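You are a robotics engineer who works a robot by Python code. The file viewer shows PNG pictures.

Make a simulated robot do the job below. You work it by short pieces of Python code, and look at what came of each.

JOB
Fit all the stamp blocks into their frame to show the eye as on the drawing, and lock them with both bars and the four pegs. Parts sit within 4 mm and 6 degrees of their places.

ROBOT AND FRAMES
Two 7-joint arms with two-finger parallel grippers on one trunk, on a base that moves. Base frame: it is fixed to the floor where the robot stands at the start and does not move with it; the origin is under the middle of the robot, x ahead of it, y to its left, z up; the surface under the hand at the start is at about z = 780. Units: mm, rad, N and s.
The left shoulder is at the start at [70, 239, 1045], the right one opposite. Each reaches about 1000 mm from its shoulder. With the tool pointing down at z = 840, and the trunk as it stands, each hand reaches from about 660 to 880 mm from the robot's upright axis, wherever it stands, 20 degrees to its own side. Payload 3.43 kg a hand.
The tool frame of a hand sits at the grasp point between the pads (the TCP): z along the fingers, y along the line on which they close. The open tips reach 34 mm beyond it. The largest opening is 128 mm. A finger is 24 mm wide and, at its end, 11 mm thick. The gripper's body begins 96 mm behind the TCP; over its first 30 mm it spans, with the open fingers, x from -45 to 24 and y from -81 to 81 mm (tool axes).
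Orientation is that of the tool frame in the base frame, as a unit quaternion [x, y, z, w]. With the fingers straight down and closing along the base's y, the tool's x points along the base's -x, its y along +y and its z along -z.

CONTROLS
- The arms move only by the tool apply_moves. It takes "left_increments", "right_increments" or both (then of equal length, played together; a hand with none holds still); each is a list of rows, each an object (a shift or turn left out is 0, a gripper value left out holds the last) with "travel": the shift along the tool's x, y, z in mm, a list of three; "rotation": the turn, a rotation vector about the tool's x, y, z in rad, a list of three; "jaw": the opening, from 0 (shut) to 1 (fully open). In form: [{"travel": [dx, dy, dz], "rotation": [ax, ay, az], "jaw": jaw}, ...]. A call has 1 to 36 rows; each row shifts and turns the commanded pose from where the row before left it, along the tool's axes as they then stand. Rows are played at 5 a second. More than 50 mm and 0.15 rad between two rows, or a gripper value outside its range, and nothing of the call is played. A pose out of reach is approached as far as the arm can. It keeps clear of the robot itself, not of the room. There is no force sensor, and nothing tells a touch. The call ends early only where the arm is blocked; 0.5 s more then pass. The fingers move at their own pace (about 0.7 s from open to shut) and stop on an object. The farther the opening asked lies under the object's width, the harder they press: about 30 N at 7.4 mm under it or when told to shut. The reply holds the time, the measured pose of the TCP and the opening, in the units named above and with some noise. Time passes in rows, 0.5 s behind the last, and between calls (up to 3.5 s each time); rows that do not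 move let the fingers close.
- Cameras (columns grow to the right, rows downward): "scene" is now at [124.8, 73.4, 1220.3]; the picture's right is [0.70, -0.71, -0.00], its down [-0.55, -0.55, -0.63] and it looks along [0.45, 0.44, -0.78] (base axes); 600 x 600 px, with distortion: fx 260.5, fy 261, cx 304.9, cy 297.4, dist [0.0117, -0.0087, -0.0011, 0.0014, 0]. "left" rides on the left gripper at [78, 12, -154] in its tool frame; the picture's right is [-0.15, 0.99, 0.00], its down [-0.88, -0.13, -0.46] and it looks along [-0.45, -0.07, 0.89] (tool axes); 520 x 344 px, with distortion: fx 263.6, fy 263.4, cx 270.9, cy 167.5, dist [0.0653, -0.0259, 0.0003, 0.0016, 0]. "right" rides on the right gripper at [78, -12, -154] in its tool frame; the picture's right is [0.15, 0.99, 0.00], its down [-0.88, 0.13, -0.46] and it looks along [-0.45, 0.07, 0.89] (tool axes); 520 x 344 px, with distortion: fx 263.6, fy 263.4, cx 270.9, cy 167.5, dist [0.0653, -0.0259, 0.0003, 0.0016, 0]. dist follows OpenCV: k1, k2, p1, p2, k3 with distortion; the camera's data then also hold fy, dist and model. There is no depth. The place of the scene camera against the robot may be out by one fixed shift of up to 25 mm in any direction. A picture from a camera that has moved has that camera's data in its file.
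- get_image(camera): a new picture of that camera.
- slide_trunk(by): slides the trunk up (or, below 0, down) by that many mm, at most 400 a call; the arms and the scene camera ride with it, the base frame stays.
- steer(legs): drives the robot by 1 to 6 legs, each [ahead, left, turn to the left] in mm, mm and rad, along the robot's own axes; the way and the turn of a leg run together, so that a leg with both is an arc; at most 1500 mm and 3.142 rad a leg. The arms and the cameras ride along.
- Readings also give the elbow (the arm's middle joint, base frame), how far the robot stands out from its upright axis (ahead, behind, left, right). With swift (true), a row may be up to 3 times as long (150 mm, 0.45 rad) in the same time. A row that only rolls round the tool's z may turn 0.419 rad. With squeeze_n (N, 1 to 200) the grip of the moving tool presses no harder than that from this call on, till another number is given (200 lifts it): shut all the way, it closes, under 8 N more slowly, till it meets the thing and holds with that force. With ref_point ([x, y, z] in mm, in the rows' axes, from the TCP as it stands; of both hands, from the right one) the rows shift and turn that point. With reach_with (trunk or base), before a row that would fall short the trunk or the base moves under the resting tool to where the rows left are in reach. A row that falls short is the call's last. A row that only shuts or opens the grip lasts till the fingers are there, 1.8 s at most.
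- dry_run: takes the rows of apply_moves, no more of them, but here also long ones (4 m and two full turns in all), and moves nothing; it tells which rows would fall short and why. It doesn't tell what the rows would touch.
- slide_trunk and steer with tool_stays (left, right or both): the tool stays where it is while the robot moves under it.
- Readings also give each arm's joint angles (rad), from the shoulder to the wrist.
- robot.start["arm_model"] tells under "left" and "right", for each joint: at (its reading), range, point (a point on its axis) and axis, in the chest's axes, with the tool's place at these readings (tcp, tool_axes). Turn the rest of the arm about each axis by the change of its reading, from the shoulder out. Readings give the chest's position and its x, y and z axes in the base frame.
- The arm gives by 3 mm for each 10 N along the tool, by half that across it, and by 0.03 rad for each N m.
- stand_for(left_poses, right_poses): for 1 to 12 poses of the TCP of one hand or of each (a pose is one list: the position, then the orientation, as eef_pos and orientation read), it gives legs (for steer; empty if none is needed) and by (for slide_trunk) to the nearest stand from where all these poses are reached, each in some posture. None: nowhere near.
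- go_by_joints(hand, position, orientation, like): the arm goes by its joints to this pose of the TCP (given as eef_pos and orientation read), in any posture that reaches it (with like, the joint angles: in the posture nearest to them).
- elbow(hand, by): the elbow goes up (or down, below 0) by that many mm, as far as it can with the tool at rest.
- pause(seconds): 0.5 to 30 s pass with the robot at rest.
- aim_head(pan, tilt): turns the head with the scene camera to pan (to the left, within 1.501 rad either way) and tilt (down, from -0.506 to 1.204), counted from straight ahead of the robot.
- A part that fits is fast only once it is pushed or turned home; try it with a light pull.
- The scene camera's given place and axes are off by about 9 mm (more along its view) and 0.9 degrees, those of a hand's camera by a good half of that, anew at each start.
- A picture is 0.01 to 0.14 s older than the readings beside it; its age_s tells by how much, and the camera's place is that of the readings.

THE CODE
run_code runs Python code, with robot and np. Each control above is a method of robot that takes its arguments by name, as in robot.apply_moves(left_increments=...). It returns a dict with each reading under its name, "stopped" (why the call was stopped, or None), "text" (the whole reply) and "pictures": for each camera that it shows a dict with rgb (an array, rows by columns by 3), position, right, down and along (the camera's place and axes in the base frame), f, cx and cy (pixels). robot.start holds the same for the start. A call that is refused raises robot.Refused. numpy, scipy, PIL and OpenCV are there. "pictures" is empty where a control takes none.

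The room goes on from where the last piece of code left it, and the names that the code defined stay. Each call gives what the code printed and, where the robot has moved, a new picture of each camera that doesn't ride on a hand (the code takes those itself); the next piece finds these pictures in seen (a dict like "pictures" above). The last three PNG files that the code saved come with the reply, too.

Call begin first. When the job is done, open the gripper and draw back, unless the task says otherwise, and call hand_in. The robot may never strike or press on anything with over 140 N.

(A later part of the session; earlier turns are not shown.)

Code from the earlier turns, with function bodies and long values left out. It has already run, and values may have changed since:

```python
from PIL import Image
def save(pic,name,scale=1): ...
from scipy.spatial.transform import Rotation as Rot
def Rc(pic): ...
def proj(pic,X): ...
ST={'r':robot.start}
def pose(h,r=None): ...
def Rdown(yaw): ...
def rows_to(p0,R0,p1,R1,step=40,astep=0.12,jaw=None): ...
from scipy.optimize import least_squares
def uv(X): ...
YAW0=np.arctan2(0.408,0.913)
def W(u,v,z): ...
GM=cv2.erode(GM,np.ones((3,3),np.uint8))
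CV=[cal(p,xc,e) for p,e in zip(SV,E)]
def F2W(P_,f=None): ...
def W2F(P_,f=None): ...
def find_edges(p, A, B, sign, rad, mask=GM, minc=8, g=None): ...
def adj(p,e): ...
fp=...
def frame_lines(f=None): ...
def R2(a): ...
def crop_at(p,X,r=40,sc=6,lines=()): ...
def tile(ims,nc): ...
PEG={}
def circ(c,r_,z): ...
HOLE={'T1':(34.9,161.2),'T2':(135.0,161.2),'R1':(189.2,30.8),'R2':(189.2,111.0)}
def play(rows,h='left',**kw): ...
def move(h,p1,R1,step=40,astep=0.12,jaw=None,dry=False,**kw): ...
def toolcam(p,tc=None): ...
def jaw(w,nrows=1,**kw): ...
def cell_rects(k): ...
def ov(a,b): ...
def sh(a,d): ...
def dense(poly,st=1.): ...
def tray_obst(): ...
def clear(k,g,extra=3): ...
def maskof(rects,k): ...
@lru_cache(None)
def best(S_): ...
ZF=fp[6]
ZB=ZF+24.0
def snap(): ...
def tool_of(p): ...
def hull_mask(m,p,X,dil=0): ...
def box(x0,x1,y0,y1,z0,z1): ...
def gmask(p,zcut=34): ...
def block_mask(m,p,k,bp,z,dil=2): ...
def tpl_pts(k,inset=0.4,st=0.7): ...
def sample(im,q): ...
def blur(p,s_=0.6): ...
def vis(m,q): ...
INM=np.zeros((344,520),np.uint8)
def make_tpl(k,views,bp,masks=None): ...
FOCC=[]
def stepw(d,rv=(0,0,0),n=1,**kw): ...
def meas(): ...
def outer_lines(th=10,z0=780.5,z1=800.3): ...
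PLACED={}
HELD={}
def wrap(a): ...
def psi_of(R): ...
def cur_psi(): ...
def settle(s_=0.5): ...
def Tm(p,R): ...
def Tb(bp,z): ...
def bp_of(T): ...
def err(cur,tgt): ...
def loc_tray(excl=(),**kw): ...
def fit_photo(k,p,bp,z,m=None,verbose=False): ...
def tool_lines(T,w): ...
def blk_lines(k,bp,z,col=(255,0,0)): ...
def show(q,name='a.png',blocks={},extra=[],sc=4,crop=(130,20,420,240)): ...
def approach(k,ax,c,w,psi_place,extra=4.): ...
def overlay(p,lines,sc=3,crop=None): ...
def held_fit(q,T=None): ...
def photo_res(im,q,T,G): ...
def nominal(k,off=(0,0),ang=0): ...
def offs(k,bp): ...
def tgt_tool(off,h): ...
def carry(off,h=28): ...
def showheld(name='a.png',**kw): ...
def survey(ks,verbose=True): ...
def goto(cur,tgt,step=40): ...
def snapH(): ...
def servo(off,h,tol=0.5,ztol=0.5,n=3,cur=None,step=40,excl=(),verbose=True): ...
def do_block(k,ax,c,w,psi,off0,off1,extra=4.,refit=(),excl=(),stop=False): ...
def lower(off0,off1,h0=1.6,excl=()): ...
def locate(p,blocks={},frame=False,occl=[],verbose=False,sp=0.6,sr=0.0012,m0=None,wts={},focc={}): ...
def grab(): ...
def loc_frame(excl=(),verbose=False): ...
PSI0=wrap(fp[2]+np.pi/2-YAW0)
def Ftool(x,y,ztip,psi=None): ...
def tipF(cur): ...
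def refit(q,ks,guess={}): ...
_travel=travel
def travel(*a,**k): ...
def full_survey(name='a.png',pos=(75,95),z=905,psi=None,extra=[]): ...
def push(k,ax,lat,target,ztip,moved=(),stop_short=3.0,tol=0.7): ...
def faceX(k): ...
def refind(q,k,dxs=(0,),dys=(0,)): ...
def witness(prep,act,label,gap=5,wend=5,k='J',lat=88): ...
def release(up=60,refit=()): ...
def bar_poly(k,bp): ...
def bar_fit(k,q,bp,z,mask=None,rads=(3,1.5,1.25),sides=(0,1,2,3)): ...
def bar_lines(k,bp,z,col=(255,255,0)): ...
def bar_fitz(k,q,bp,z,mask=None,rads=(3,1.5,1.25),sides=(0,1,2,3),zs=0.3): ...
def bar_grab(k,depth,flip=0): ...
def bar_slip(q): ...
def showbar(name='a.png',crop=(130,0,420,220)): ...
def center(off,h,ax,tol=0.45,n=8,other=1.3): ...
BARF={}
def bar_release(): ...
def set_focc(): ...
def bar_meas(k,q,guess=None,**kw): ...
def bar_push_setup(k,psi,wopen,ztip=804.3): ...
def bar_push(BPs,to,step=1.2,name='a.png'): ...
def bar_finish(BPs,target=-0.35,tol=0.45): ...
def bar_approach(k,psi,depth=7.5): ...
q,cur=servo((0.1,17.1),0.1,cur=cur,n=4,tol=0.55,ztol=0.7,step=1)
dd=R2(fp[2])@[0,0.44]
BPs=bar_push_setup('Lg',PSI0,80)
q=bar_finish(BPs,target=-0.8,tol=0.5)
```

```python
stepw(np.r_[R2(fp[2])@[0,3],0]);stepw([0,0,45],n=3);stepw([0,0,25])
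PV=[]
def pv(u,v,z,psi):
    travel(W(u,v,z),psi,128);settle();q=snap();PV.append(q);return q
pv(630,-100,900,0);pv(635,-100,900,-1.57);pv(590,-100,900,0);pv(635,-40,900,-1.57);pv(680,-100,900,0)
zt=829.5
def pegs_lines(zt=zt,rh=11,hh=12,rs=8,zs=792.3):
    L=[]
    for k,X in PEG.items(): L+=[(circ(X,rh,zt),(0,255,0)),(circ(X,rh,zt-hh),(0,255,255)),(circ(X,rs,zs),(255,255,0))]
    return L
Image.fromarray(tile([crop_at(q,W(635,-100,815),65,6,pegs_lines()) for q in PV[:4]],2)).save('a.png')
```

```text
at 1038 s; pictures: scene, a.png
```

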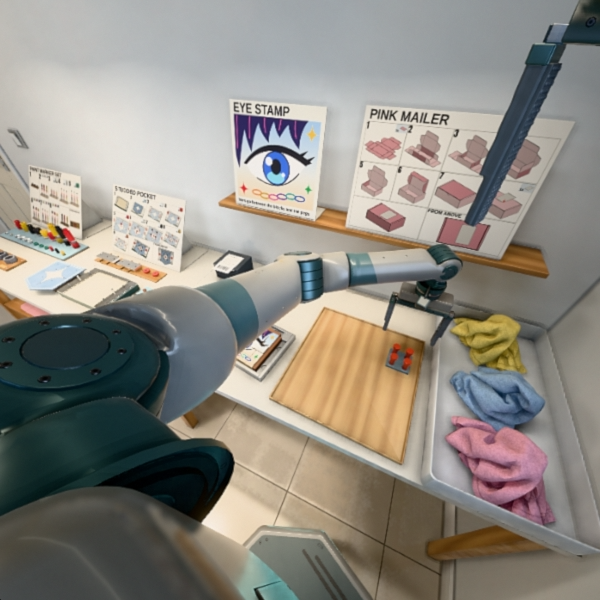

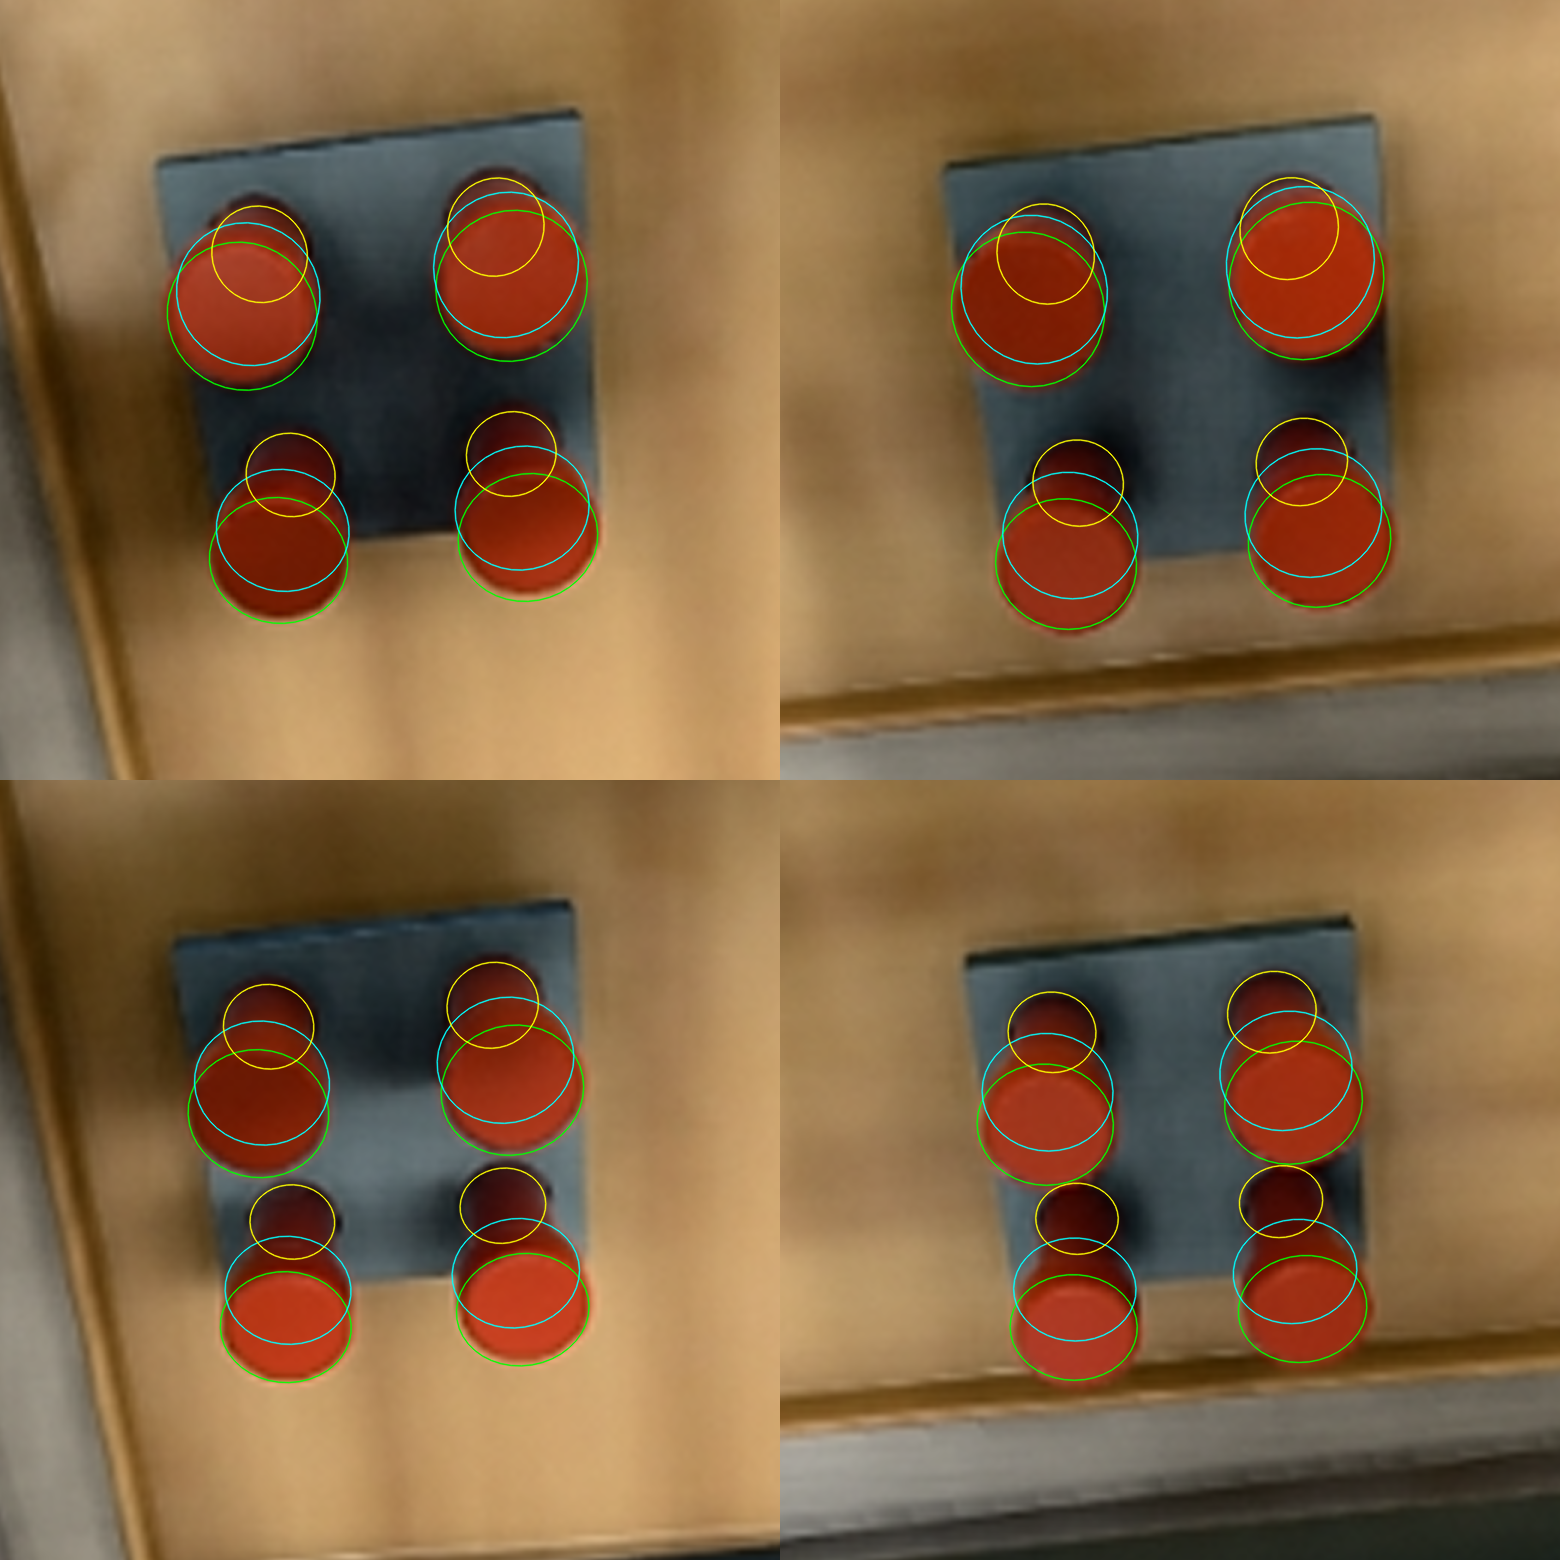

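```python
def redness(p):
    if 'red' not in p:
        im=p['rgb'].astype(float);p['red']=255*(im[...,0]-im[...,1])/(im[...,0]+im[...,1]+30)
    return p['red']
def peg_obs(p,c,z,r_,rad,mask,arc=100):
    v=np.array(c[:2])-p['position'][:2];a0=np.arctan2(v[1],v[0]);a=a0+np.radians(np.linspace(-arc,arc,50));D_=np.c_[np.cos(a),np.sin(a)]
    X=np.c_[c[:2]+r_*D_,np.full(50,z)];cc=(X-p['position'])@Rc(p)
    if cc[:,2].min()<50 or (np.hypot(cc[:,0],cc[:,1])/cc[:,2]).max()>1.3: return None
    A=proj(p,X);T=proj(p,X+np.c_[-D_[:,1],D_[:,0],np.zeros(50)]*.1)-A;T/=np.linalg.norm(T,axis=1,keepdims=True);N=np.c_[-T[:,1],T[:,0]]
    N*=np.sign(((proj(p,X+np.c_[D_,np.zeros(50)])-A)*N).sum(1))[:,None]
    Q,ok=find_edges(p,A,N,-1,rad,mask=mask*INM,minc=20,g=redness(p))
    return (D_[ok],Q[ok],N[ok]) if ok.sum()>8 else None
views=[CV[i] for i in (2,4,5,7,15,17)]+PV;pk_=list(PEG)
a=np.r_[np.concatenate([PEG[k][:2] for k in pk_]),829.5,11,np.zeros(3*len(views))];sig=np.array([.15]*6+[.6]*len(PV))
for rad in (2.5,1.5):
    def vs(a): return [adj(p,np.r_[a[10+3*i:13+3*i],0,0,0]) for i,p in enumerate(views)]
    V_=vs(a);O=[(i,j,peg_obs(p,a[2*j:2*j+2],a[8],a[9],rad,GM,80)) for i,p in enumerate(V_) for j in range(4)];O=[o for o in O if o[2]]
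    def f(a):
        V_=vs(a);rr=np.concatenate([((proj(V_[i],np.c_[a[2*j:2*j+2]+a[9]*D_,np.full(len(D_),a[8])])-Q)*N).sum(1) for i,j,(D_,Q,N) in O])/.3
        return np.r_[0.4*rr/(1+rr**2)**.35,(a[10:].reshape(-1,3)/sig[:,None]).ravel()]
    s_=least_squares(f,a,x_scale='jac');a=s_.x
print(a[8:10],a[10:].reshape(-1,3).round(1),np.median(np.abs(s_.fun)))
for j,k in enumerate(pk_): PEG[k]=np.r_[a[2*j:2*j+2],a[8]];print(k,uv(PEG[k]))
ZP,RH=a[8],a[9]
Image.fromarray(tile([crop_at(q,W(635,-100,812),55,7,pegs_lines(ZP,RH,10,8)) for q in (vs(a)[2],vs(a)[3])],2)).save('a.png')
```

```text
[829.649  10.778] [[-0.  -0.  -0. ]
 [-0.   0.1  0. ]
 [ 0.  -0.   0. ]
 [-0.1 -0.1 -0.1]
 [ 0.1  0.   0.1]
 [-0.  -0.   0. ]
 [ 0.6 -0.1  0.7]
 [-0.4  0.2 -0.2]
 [ 0.7 -0.1  0.2]
 [-0.9  0.3 -0.5]
 [ 0.2  0.4 -0.5]] 0.18749217097875756
nr [[ 614.729 -120.091  829.649]]
nl [[616.189 -80.226 829.649]]
fr [[ 654.417 -121.366  829.649]]
fl [[655.638 -81.539 829.649]]
at 1038 s; pictures: a.png
```

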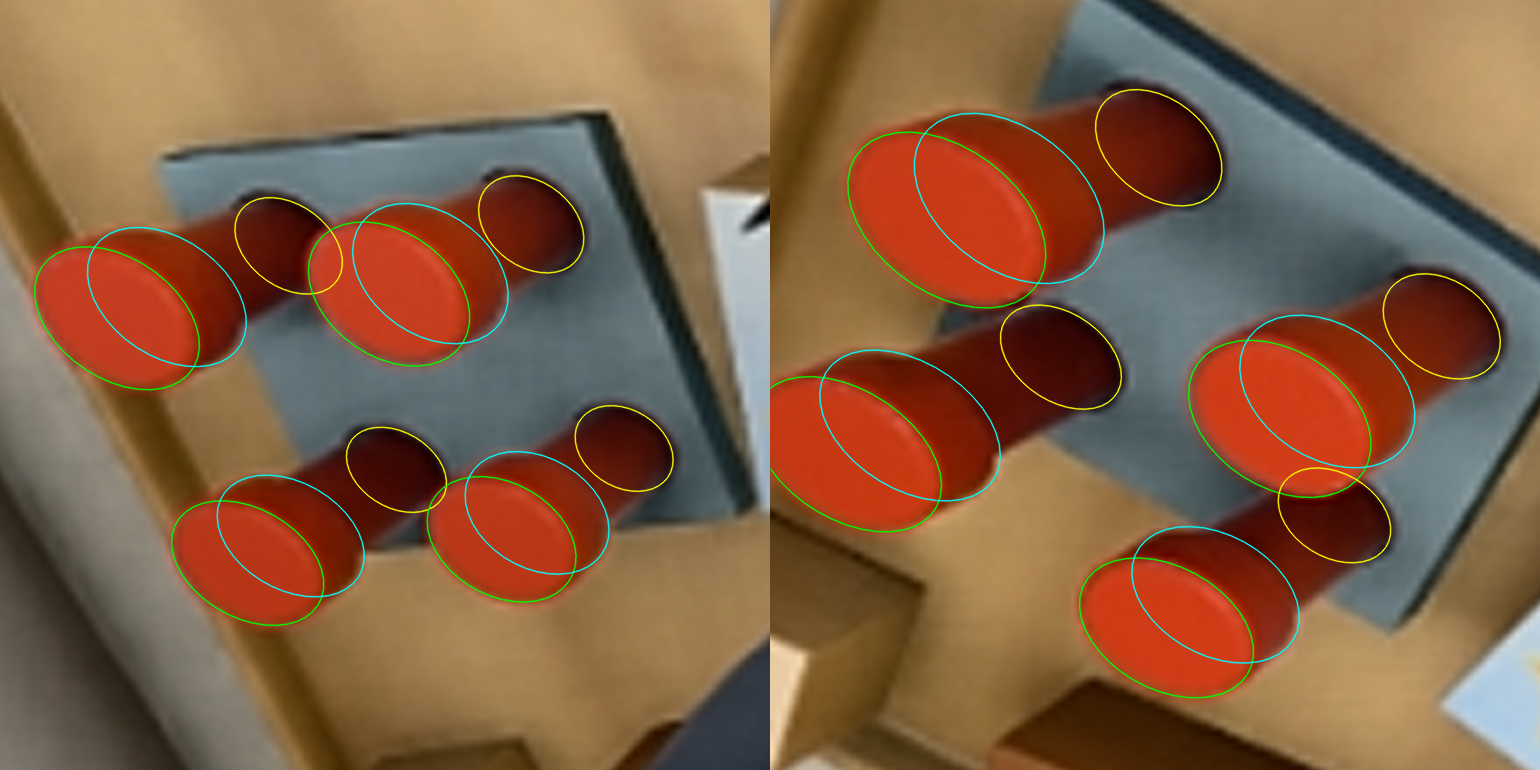

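```python
INSTAND=list(PEG)
def loc_pegs(ks=None):
    settle();p=snap();m=gmask(p);e=np.zeros(6);ks=INSTAND if ks is None else ks
    for rad in (3.5,1.5):
        q=adj(p,e);q['red']=redness(p);O=[(k,peg_obs(q,PEG[k],ZP,RH,rad,m,85)) for k in ks];O=[o for o in O if o[1]]
        if not O: break
        def f(e):
            q=adj(p,e);rr=np.concatenate([((proj(q,np.c_[PEG[k][:2]+RH*D_,np.full(len(D_),ZP)])-Q)*N).sum(1) for k,(D_,Q,N) in O])/.3
            return np.r_[0.35*rr/(1+rr**2)**.35,e/[.6,.6,.6,.0012,.0012,.0012]]
        e=least_squares(f,e,x_scale=[1,1,1,.005,.005,.005]).x
    q=adj(p,e);q['e']=e;q['used']=[(k,len(o[0])) for k,o in O];return q,Tm(*tool_of(q))
def peg_in_tool(q,c0,z):
    qt=toolcam(q);qt['red']=redness(q);m=gmask(q,zcut=z);c=np.array(c0[:2],float)
    for rad in (3,1.5):
        o=peg_obs(qt,c,z,RH,rad,m,70)
        if o is None: return None
        D_,Q,N=o
        c=least_squares(lambda c:((proj(qt,np.c_[c+RH*D_,np.full(len(D_),z)])-Q)*N).sum(1),c,loss='cauchy',f_scale=.3).x
    return c,len(D_)
def peg_lines_tool(c,z,L=45):
    return [(circ(c,RH,z),(0,255,0)),(circ(c,RH,z+10),(0,255,255)),(circ(c,8,z+L),(255,255,0))]
def peg_pick(k,psi,depth=10.0):
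    p0=pose('left')[0]
    if p0[2]<895: move('left',[p0[0],p0[1],905],pose('left')[1])
    R=Rdown(YAW0+psi);tgt=Tm([*PEG[k][:2],ZP+34-depth],R);hov=tgt.copy();hov[2,3]+=depth+5
    travel([*PEG[k][:2],905],psi,30);jaw(30) if abs(ST['r']['left_gripper_width']-30)>3.5 else None
    q,cur=loc_pegs();goto(cur,hov);q,cur=loc_pegs();print('  hov',err(cur,hov)[0],q['used'],q['jaw']);goto(cur,tgt,step=5)
    for i in range(6):
        q,cur=loc_pegs();e,er=err(cur,tgt);et=cur[:3,:3].T@e;print('  err(tool)',et,er*1e3,q['used'])
        if abs(et[1])<0.55 and abs(et[0])<1.5 and abs(e[2])<1.2 and np.linalg.norm(er[:2])<0.007: break
        t2=tgt.copy();t2[:3,3]=cur[:3,3]+e*max(0.7,0.6/np.linalg.norm(e))
        if i<5: goto(cur,t2)
    jaw(0,squeeze_n=20);INSTAND.remove(k)
    ct=np.linalg.inv(cur)@np.r_[PEG[k],1];settle();q=snap()
    c,nn=peg_in_tool(q,ct,ct[2]);print('width',q['jaw'],'expected',ct[:3],'seen',c,nn)
    assert abs(q['jaw']-21.5)<2.5
    H=np.linalg.inv(cur)@Tm(PEG[k],np.eye(3));H[:2,3]=c
    HELD.update(k='peg',Hp=H,psi=psi)
    stepw([0,0,6],n=4);stepw([0,0,8],n=4);stepw([0,0,46],n=3);settle();q=snap();print('after lift',peg_in_tool(q,c,H[2,3]),q['jaw'])
    return q
q=peg_pick('nl',-0.82)
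H=HELD['Hp'];qt=toolcam(q)
Image.fromarray(tile([crop_at(qt,[0,0,40],30,12),crop_at(qt,[0,0,40],30,12,peg_lines_tool(H[:2,3],H[2,3]))],2)).save('a.png');save(q,'b.png')
```

```text
hov [ 0.423  0.319 -0.016] [('nl', 47), ('fr', 50)] 29.7
  err(tool) [0.265 0.048 0.084] [ 2.922  3.996 -0.788] [('nl', 43), ('fr', 50)]
width 20.4 expected [ 0.381  0.075 24.084] seen [ 0.898 -0.158] 28
after lift (array([1.282, 0.119]), 29) 20.4
at 1051 s; pictures: scene, a.png, b.png
```

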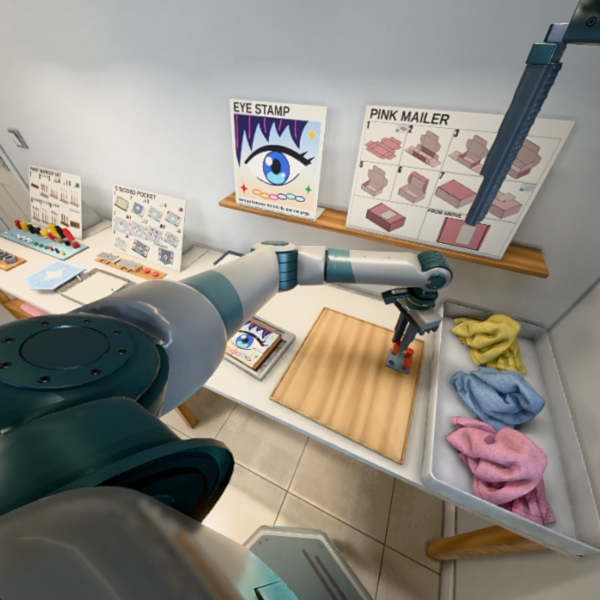

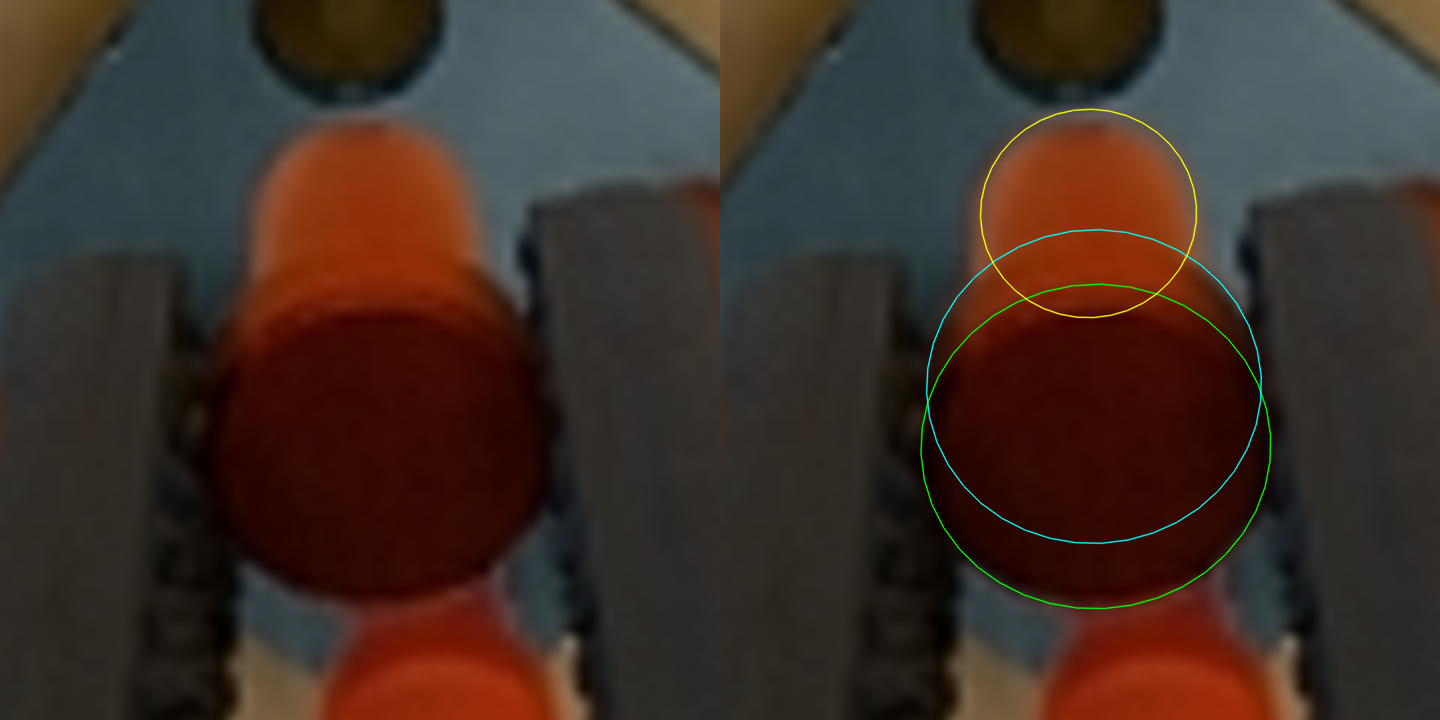

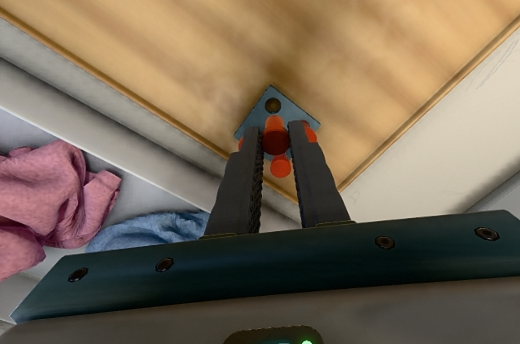

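```python
import inspect
q=snap();save(q,'a.png',2)
print(PLACED.keys(),BARF)
```

```text
dict_keys(['F', 'L', 'M', 'E', 'A', 'G', 'C', 'N', 'O', 'J', 'H', 'K', 'I', 'B', 'D']) {'S': array([323.639, 454.779,  -1.278]), 'Lg': array([369.266, 561.592,  -1.277])}
at 1051 s; pictures: a.png
```

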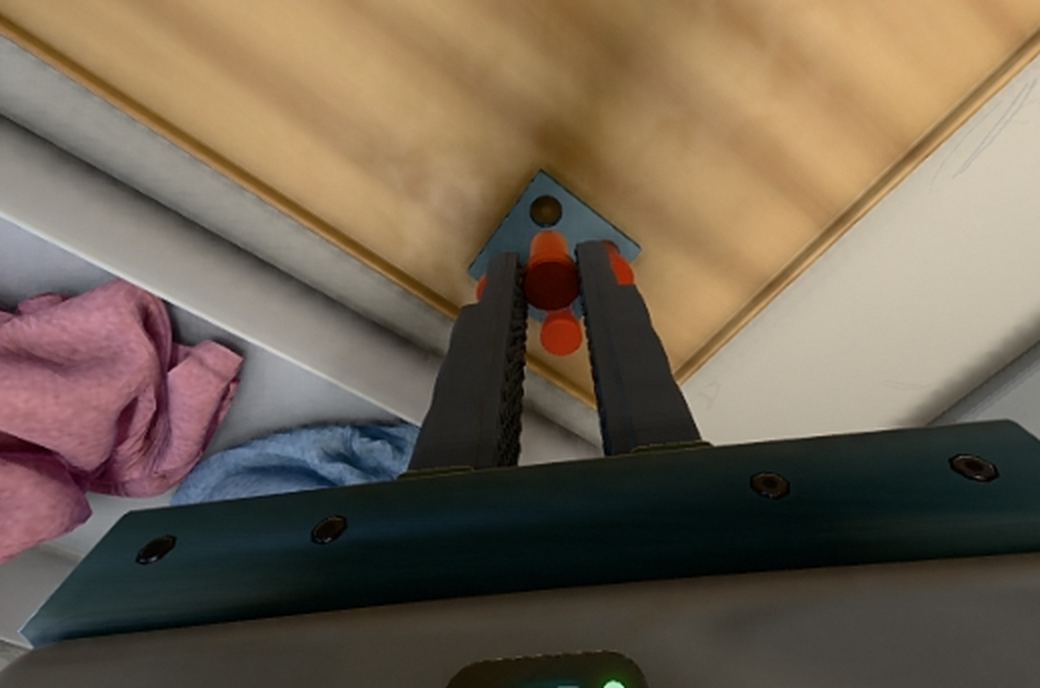

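```python
PL=45.0
def peg_hull():
    H=HELD['Hp'];c=H[:2,3];z=H[2,3]
    return np.vstack([circ(c,RH,z)[::4],circ(c,RH,z+11)[::4],circ(c,8,z+PL)[::4]])
HELD['hull']=peg_hull()
def tip_tool(): 
    H=HELD['Hp'];return (H@[0,0,-PL,1])[:3]
def peg_tgt(h,ztip,psi,d=(0,0)):
    R=Rdown(YAW0+psi);X=F2W([HOLE[h][0]+d[0],HOLE[h][1]+d[1],ztip])[0]
    return Tm(X-R@tip_tool(),R)
def peg_tipF(cur): return W2F(cur[:3,3]+cur[:3,:3]@tip_tool())[0]
def peg_view(q,cur,h,r=30,sc=10):
    H=HELD['Hp'];c=H[:2,3];z=H[2,3];hw=F2W([*HOLE[h],ZF])[0]
    L=[((cur[:3,:3]@P_.T).T+cur[:3,3],col) for P_,col in peg_lines_tool(c,z,PL)]+[(circ(hw,8.5,ZF),(0,128,255))]
    X=cur[:3,3]+cur[:3,:3]@tip_tool();X=(X+hw)/2
    return np.hstack([crop_at(q,X,r,sc),crop_at(q,X,r,sc,L)])
print(tip_tool())
t=peg_tgt('R1',842,PSI0);print(t[:3,3],uv(t[:3,3]))
travel(t[:3,3],PSI0)
q,cur=loc_frame();print(q['used'],q['e'],peg_tipF(cur))
goto(cur,peg_tgt('R1',817,PSI0),step=10)
q,cur=loc_frame();print(q['used'],q['e'],peg_tipF(cur),q['jaw'],peg_in_tool(q,HELD['Hp'][:2,3],HELD['Hp'][2,3]))
save(q,'a.png',2);Image.fromarray(peg_view(q,cur,'R1')).save('b.png')
```

```text
[ 1.115 -0.107 69.083]
Traceback (most recent call last):
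  File "code88", line 19, in <module>
    t=peg_tgt('R1',842,PSI0);print(t[:3,3],uv(t[:3,3]))
                                           ~~^^^^^^^^^
  File "code8", line 4, in uv
    def uv(X): X=np.atleast_2d(X);return np.c_[X[:,:2]@n,X[:,:2]@t,X[:,2]]
                                               ~~~~~~~^~
numpy._core._exceptions._UFuncNoLoopError: ufunc 'matmul' did not contain a loop with signature matching types (dtype('float64'), dtype('<U6')) -> None
at 1051 s; pictures: none, as the robot has not moved
```

```python
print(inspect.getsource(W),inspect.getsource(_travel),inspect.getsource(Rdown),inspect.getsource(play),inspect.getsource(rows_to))
print(YAW0)
n=np.array([np.cos(YAW0),np.sin(YAW0)]);t=np.array([-n[1],n[0]])
print({k:uv(v) for k,v in PEG.items()},uv(pose('left')[0]))
# which helpers use a global f / n / t
import types
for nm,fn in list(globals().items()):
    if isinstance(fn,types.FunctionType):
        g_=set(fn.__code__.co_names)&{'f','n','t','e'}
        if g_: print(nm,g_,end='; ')
```

```text
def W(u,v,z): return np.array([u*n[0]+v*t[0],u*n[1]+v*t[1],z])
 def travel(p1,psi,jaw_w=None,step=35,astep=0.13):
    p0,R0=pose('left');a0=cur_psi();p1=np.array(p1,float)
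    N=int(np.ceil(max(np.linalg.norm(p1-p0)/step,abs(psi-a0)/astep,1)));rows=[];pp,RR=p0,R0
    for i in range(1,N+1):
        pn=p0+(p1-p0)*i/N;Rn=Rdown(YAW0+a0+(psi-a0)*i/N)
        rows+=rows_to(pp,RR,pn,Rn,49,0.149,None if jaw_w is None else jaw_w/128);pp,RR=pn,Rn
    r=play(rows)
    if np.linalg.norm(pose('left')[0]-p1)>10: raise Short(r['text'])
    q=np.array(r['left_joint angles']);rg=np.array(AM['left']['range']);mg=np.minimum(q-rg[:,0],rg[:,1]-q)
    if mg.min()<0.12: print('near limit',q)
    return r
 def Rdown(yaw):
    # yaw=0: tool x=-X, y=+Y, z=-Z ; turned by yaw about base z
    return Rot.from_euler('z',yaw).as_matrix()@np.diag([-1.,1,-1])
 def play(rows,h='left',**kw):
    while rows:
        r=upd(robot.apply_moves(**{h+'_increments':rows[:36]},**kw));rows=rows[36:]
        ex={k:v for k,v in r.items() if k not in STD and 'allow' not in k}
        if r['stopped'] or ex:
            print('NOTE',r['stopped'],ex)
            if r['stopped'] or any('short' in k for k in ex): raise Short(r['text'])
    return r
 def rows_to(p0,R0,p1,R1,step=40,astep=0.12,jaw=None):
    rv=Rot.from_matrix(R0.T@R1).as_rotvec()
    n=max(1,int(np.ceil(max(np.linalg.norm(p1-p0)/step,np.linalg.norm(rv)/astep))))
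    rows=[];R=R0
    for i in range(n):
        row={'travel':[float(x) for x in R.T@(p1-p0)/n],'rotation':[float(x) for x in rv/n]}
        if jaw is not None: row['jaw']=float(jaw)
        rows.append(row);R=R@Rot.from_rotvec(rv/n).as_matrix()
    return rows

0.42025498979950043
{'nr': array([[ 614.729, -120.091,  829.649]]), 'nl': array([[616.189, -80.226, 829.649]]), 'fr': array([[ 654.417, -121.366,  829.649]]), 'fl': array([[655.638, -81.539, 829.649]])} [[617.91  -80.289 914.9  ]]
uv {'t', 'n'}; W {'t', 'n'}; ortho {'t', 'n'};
at 1051 s; pictures: none, as the robot has not moved
```

```python
tg=peg_tgt('R1',842,PSI0);print(tg[:3,3],uv(tg[:3,3]))
travel(tg[:3,3],PSI0)
q,cur=loc_frame();print(q['used'],q['e'],peg_tipF(cur))
goto(cur,peg_tgt('R1',817,PSI0),step=10)
q,cur=loc_frame();print(q['used'],q['e'],peg_tipF(cur),q['jaw'],peg_in_tool(q,HELD['Hp'][:2,3],HELD['Hp'][2,3]))
save(q,'a.png',2);Image.fromarray(peg_view(q,cur,'R1')).save('b.png')
```

```text
[289.734 428.688 911.083] [[439.425 273.176 911.083]]
('FLMEAGCNOJHKIB', 36) [-0.494 -0.873 -0.222 -0.     0.001 -0.   ] [189.297  29.847 841.657]
('FLMEAGCNOJHKIB', 8) [ 0.018 -0.83   0.041 -0.     0.001 -0.001] [189.301  31.578 816.912] 20.4 (array([1.352, 0.007]), 29)
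at 1057 s; pictures: scene, a.png, b.png
```

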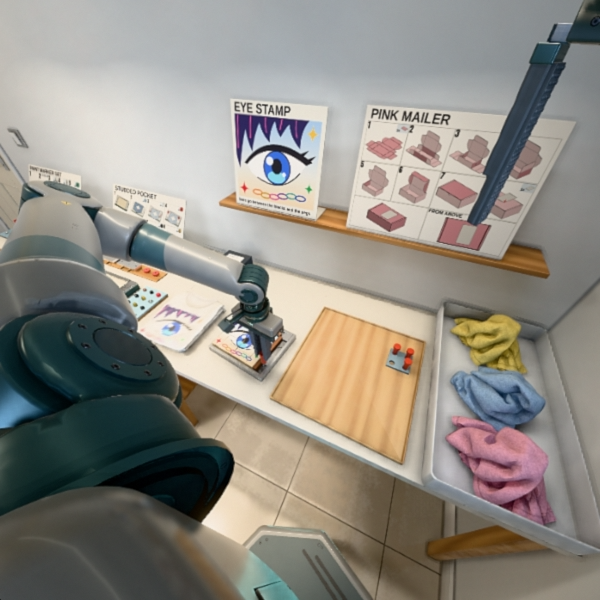

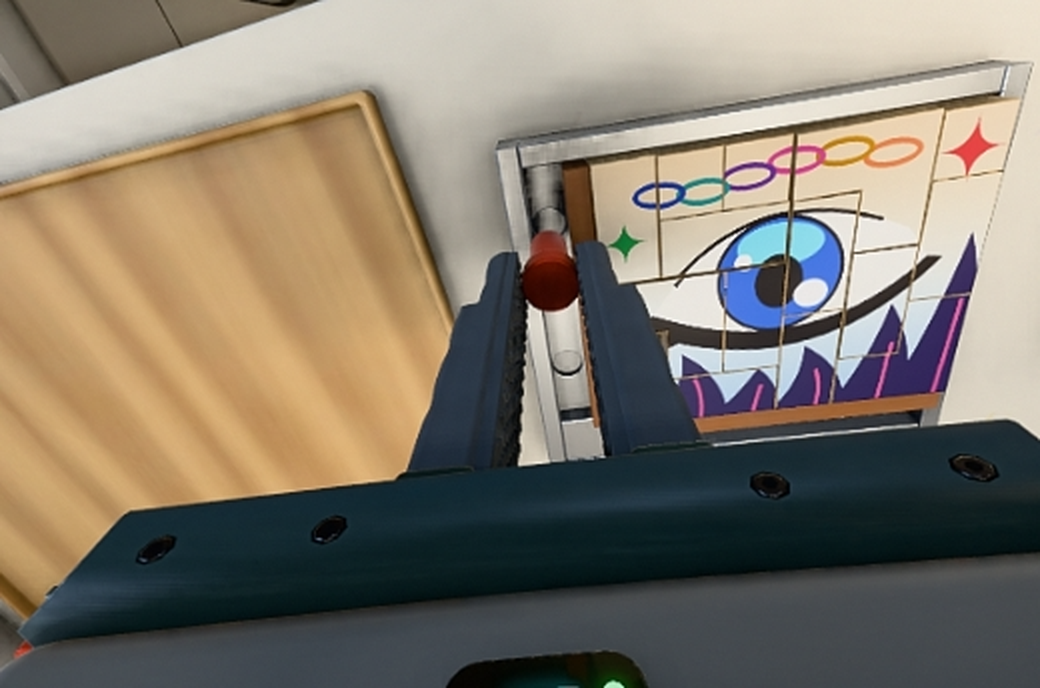

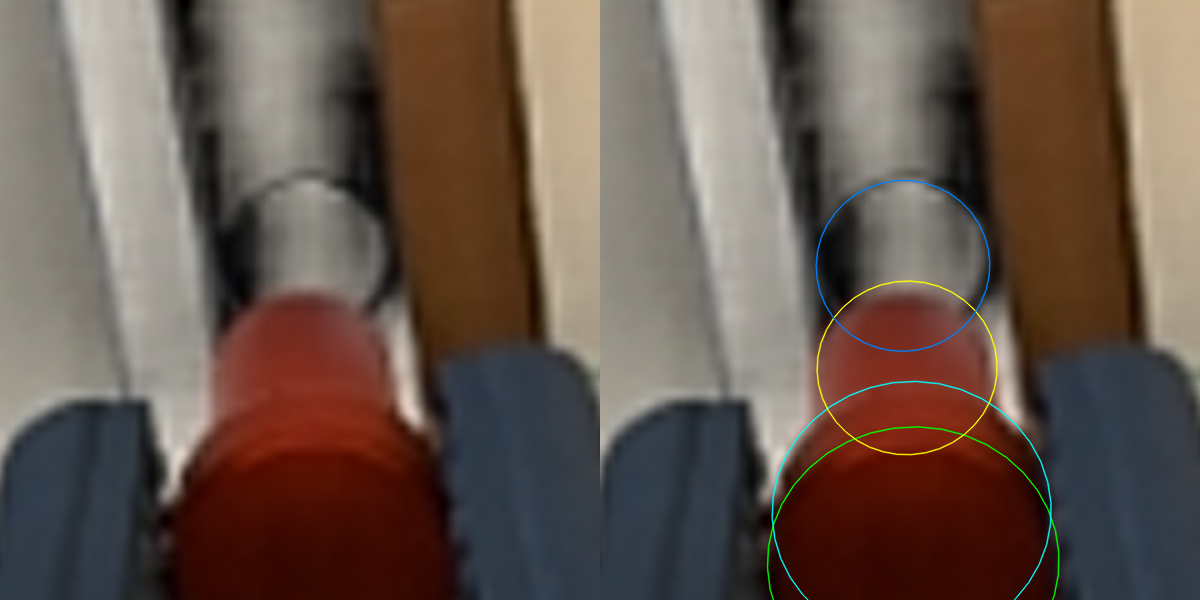

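```python
def peg_down(h,psi,d,zs,tol=0.5):
    q,cur=loc_frame()
    for z in zs:
        goto(cur,peg_tgt(h,z,psi,d),step=4)
        q,cur=loc_frame();print('  z',z,peg_tipF(cur)-[HOLE[h][0]+d[0],HOLE[h][1]+d[1],z],q['used'][1],q['jaw'],peg_in_tool(q,HELD['Hp'][:2,3],HELD['Hp'][2,3]))
    return q,cur
q,cur=peg_down('R1',PSI0,(-0.5,0),[814,805,796,791.5])
Image.fromarray(peg_view(q,cur,'R1')).save('b.png')
```

```text
z 814 [-0.769 -1.005  1.038] 8 20.4 (array([ 1.343, -0.04 ]), 29)
  z 805 [ 0.392  0.098 -0.523] 8 20.4 (array([ 1.342, -0.024]), 29)
  z 796 [ 0.154 -0.728  0.329] 8 20.4 (array([ 1.344, -0.037]), 29)
  z 791.5 [ 0.057 -0.164  0.573] 4 20.4 (array([ 1.33 , -0.085]), 29)
at 1063 s; pictures: scene, b.png
```

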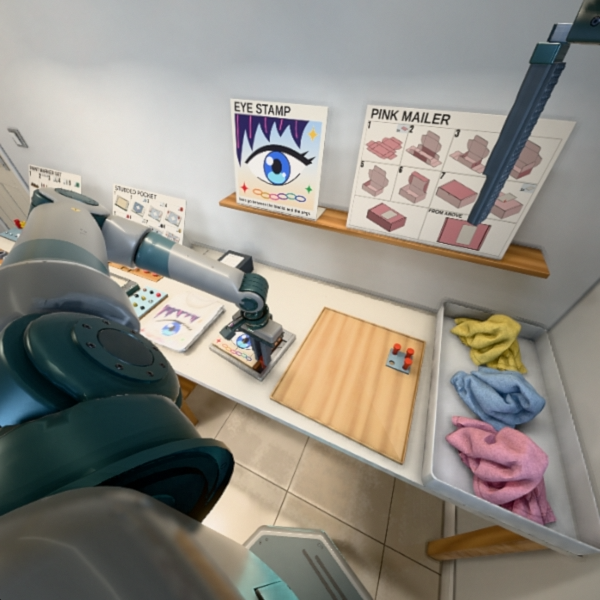

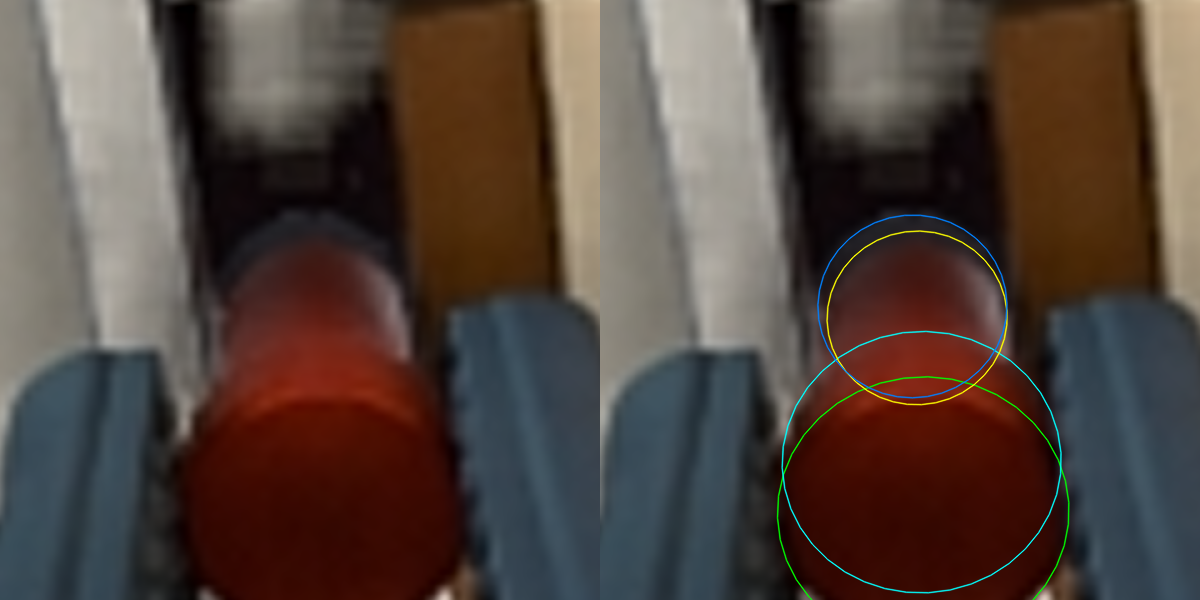

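```python
ims=[]
for z in (788.5,786,784):
    goto(cur,peg_tgt('R1',z,PSI0,(-0.5,-0.4)),step=1.5)
    q,cur=loc_frame();print(z,peg_tipF(cur),q['e'][:3],q['jaw'],peg_in_tool(q,HELD['Hp'][:2,3],HELD['Hp'][2,3]),Rot.from_matrix(cur[:3,:3]@Rdown(YAW0+PSI0).T).as_rotvec()*1e3)
    ims.append(peg_view(q,cur,'R1',r=30,sc=7))
    if peg_tipF(cur)[2]>z+1.7: break
Image.fromarray(tile(ims,1)).save('b.png')
```

```text
788.5 [189.059  30.765 787.971] [-0.343  0.67  -0.113] 20.4 (array([ 1.338, -0.071]), 29) [-0.22  -1.297  4.088]
786 [188.751  30.943 785.898] [ 0.211 -0.369 -0.053] 20.4 (array([ 1.345, -0.11 ]), 30) [-2.852  1.322  3.716]
784 [189.218  30.035 784.994] [ 0.166 -0.506 -0.584] 20.4 (array([ 1.294, -0.085]), 29) [ 1.864 -2.263  2.226]
at 1067 s; pictures: scene, b.png
```

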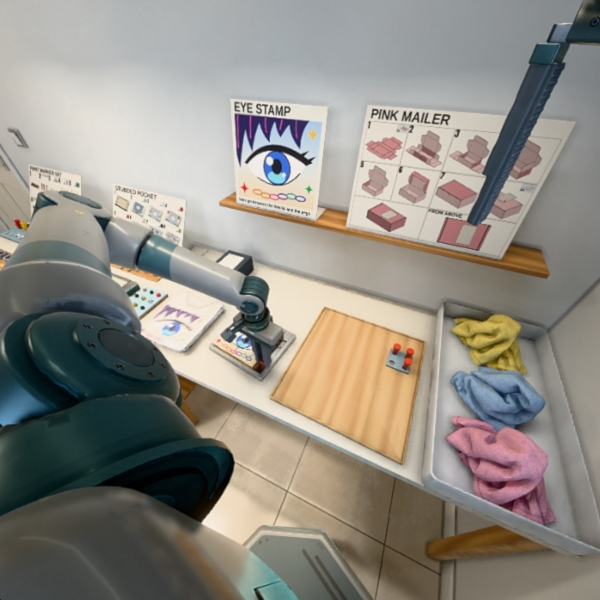

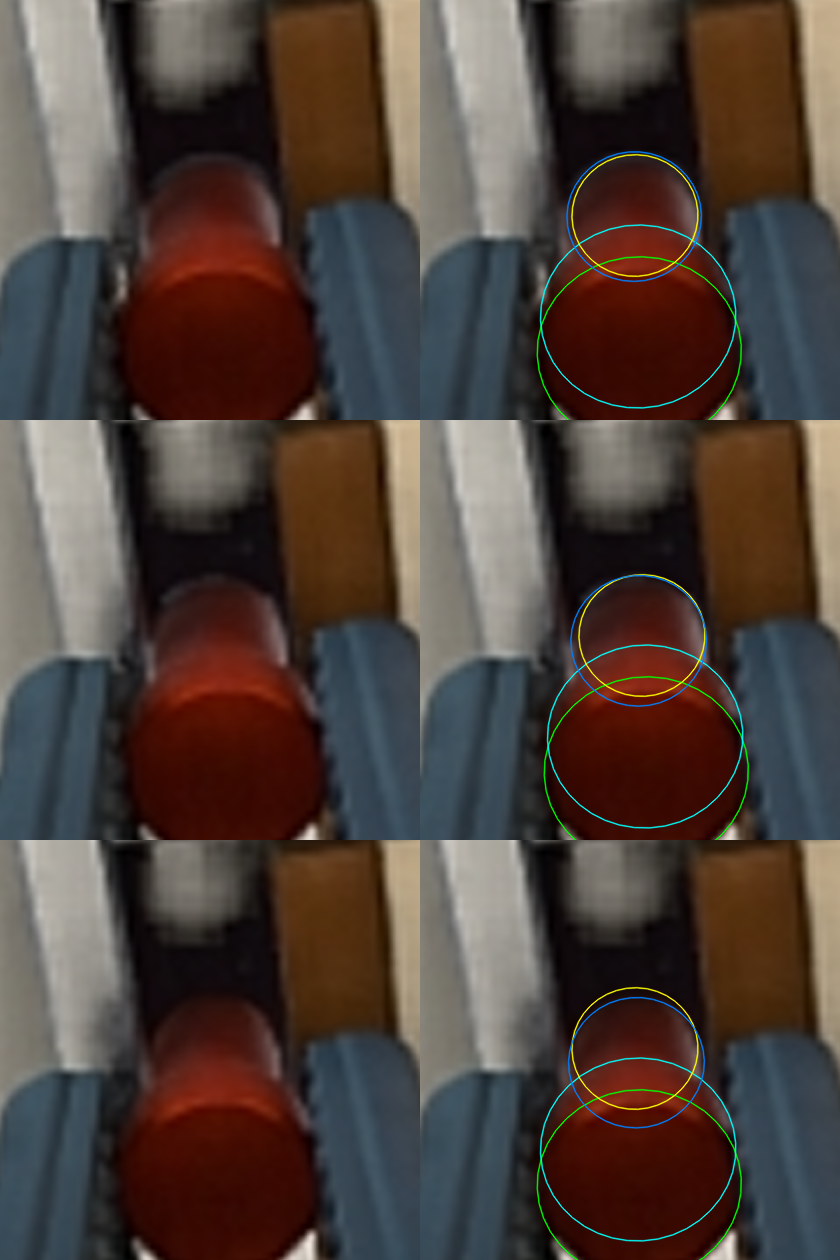

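```python
for dz in (1.5,1.5):
    stepw([0,0,-dz],n=2)
    q,cur=loc_frame();print(peg_tipF(cur),q['e'][:3],q['jaw'],peg_in_tool(q,HELD['Hp'][:2,3],HELD['Hp'][2,3]),Rot.from_matrix(cur[:3,:3]@Rdown(YAW0+PSI0).T).as_rotvec()*1e3)
Image.fromarray(peg_view(q,cur,'R1')).save('b.png')
```

```text
[189.267  30.023 784.989] [ 0.181 -0.492 -0.576] 20.3 (array([ 1.287, -0.123]), 30) [ 1.169 -2.198  2.091]
[189.305  30.03  784.966] [ 0.174 -0.513 -0.601] 20.3 (array([ 1.264, -0.09 ]), 29) [ 0.782 -2.288  1.737]
at 1069 s; pictures: scene, b.png
```

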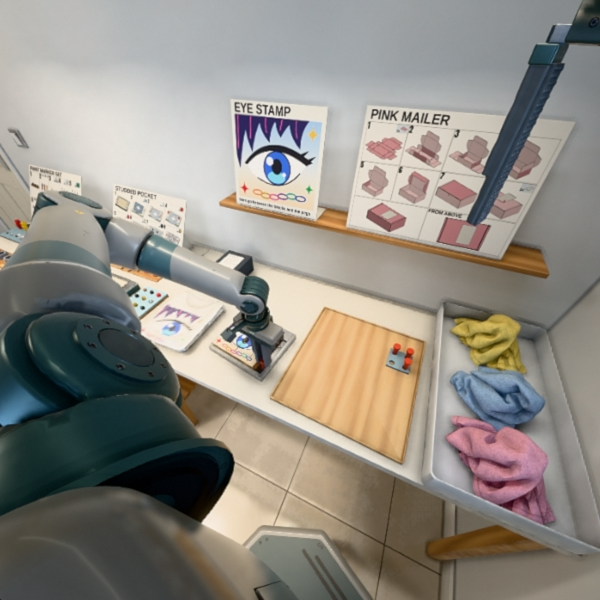

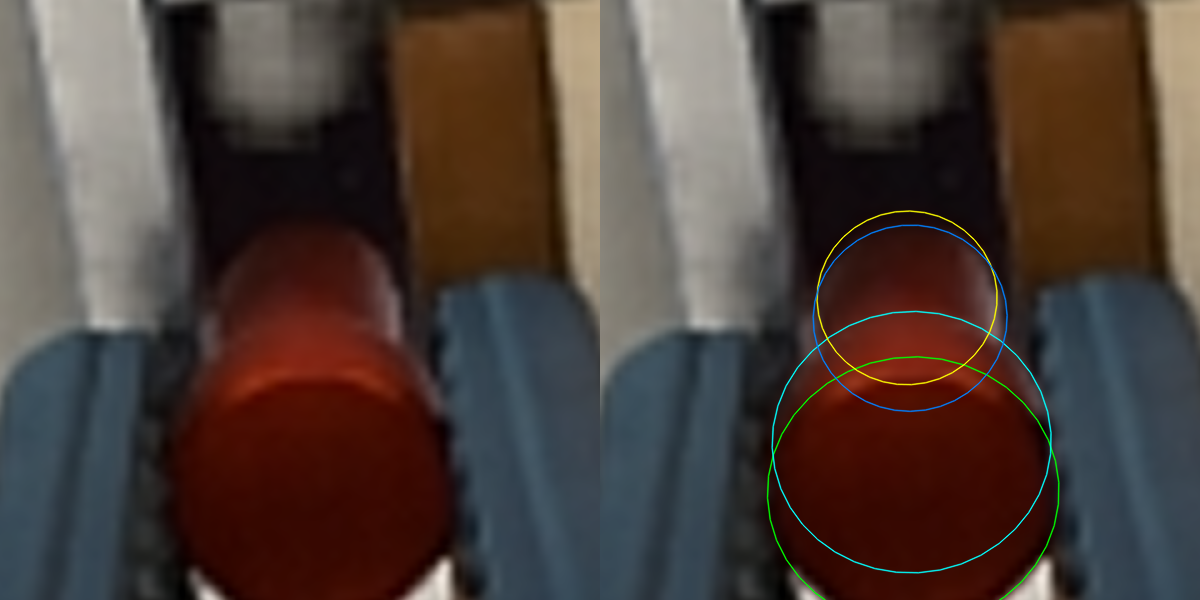

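```python
for dz in (2,2,1,1):
    stepw([0,0,dz],n=2)
    q,cur=loc_frame();print(dz,peg_tipF(cur),q['jaw'],peg_in_tool(q,HELD['Hp'][:2,3],HELD['Hp'][2,3]))
    if peg_tipF(cur)[2]>786.2: break
```

```text
2 [189.384  30.296 784.82 ] 20.3 (array([ 1.267, -0.189]), 29)
2 [189.402  30.271 784.846] 20.3 (array([ 1.259, -0.143]), 30)
1 [189.393  30.248 784.84 ] 20.4 (array([ 1.258, -0.156]), 30)
1 [189.409  30.234 784.848] 20.4 (array([ 1.257, -0.14 ]), 30)
at 1074 s; pictures: scene
```

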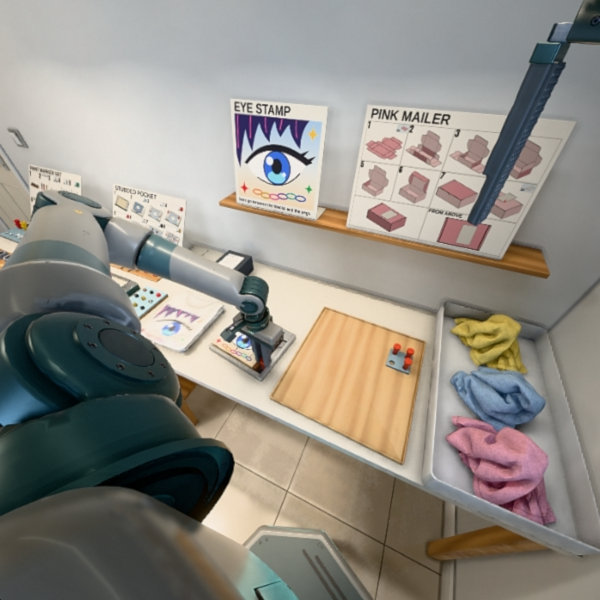

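```python
print(q['e'],peg_tipF(Tm(*pose('left'))))
stepw([0,0,-2],n=2)
q,cur=loc_frame();print(peg_tipF(cur),q['e'],peg_tipF(Tm(*pose('left'))))
stepw([0,0,-1],n=2)
q,cur=loc_frame();print(peg_tipF(cur),q['e'],peg_tipF(Tm(*pose('left'))))
```

```text
[ 0.198 -0.167 -0.237 -0.     0.001 -0.   ] [189.361  31.254 784.915]
[189.467  30.169 785.082] [-0.889 -0.677 -1.067 -0.001  0.002 -0.   ] [189.361  31.254 784.915]
[189.484  30.151 785.096] [-0.878 -0.685 -1.079 -0.001  0.002 -0.   ] [189.342  31.117 784.916]
at 1076 s; pictures: scene
```

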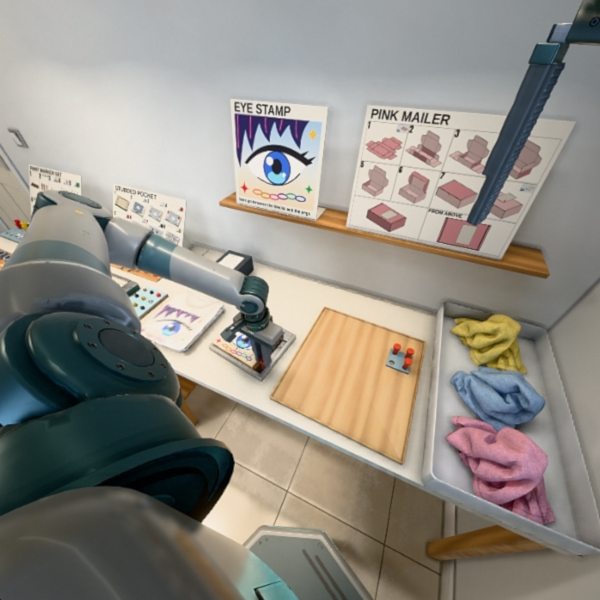

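```python
PEGF={}
def peg_release(h,cur):
    top=cur[:3,3]+cur[:3,:3]@HELD['Hp'][:3,3]
    jaw(31);HELD.clear();settle()
    stepw([0,0,16],n=4)
    PEGF[h]=top
    set_focc()
    for v in PEGF.values(): FOCC.append(np.vstack([circ(v,11,831)[::4],circ(v,11,818)[::4],circ(v,8,ZF)[::4]]))
    p0=pose('left')[0];stepw([0,0,908-p0[2]],n=2);settle()
stepw([0,0,-2],n=2);stepw([0,0,2.5],n=2)
q,cur=loc_frame();print(peg_tipF(cur))
peg_release('R1',cur)
q,cur=loc_frame();save(q,'a.png',2)
print(W2F(PEGF['R1']))
Image.fromarray(np.hstack([crop_at(q,PEGF['R1']-[0,0,15],30,10),crop_at(q,PEGF['R1']-[0,0,15],30,10,[(circ(PEGF['R1'],RH,PEGF['R1'][2]),(0,255,0)),(circ(F2W([*HOLE['R1'],ZF])[0],8.5,ZF),(0,128,255))])])).save('b.png')
```

```text
[189.506  30.136 785.114]
[[189.428  30.351 830.114]]
at 1082 s; pictures: scene, a.png, b.png
```

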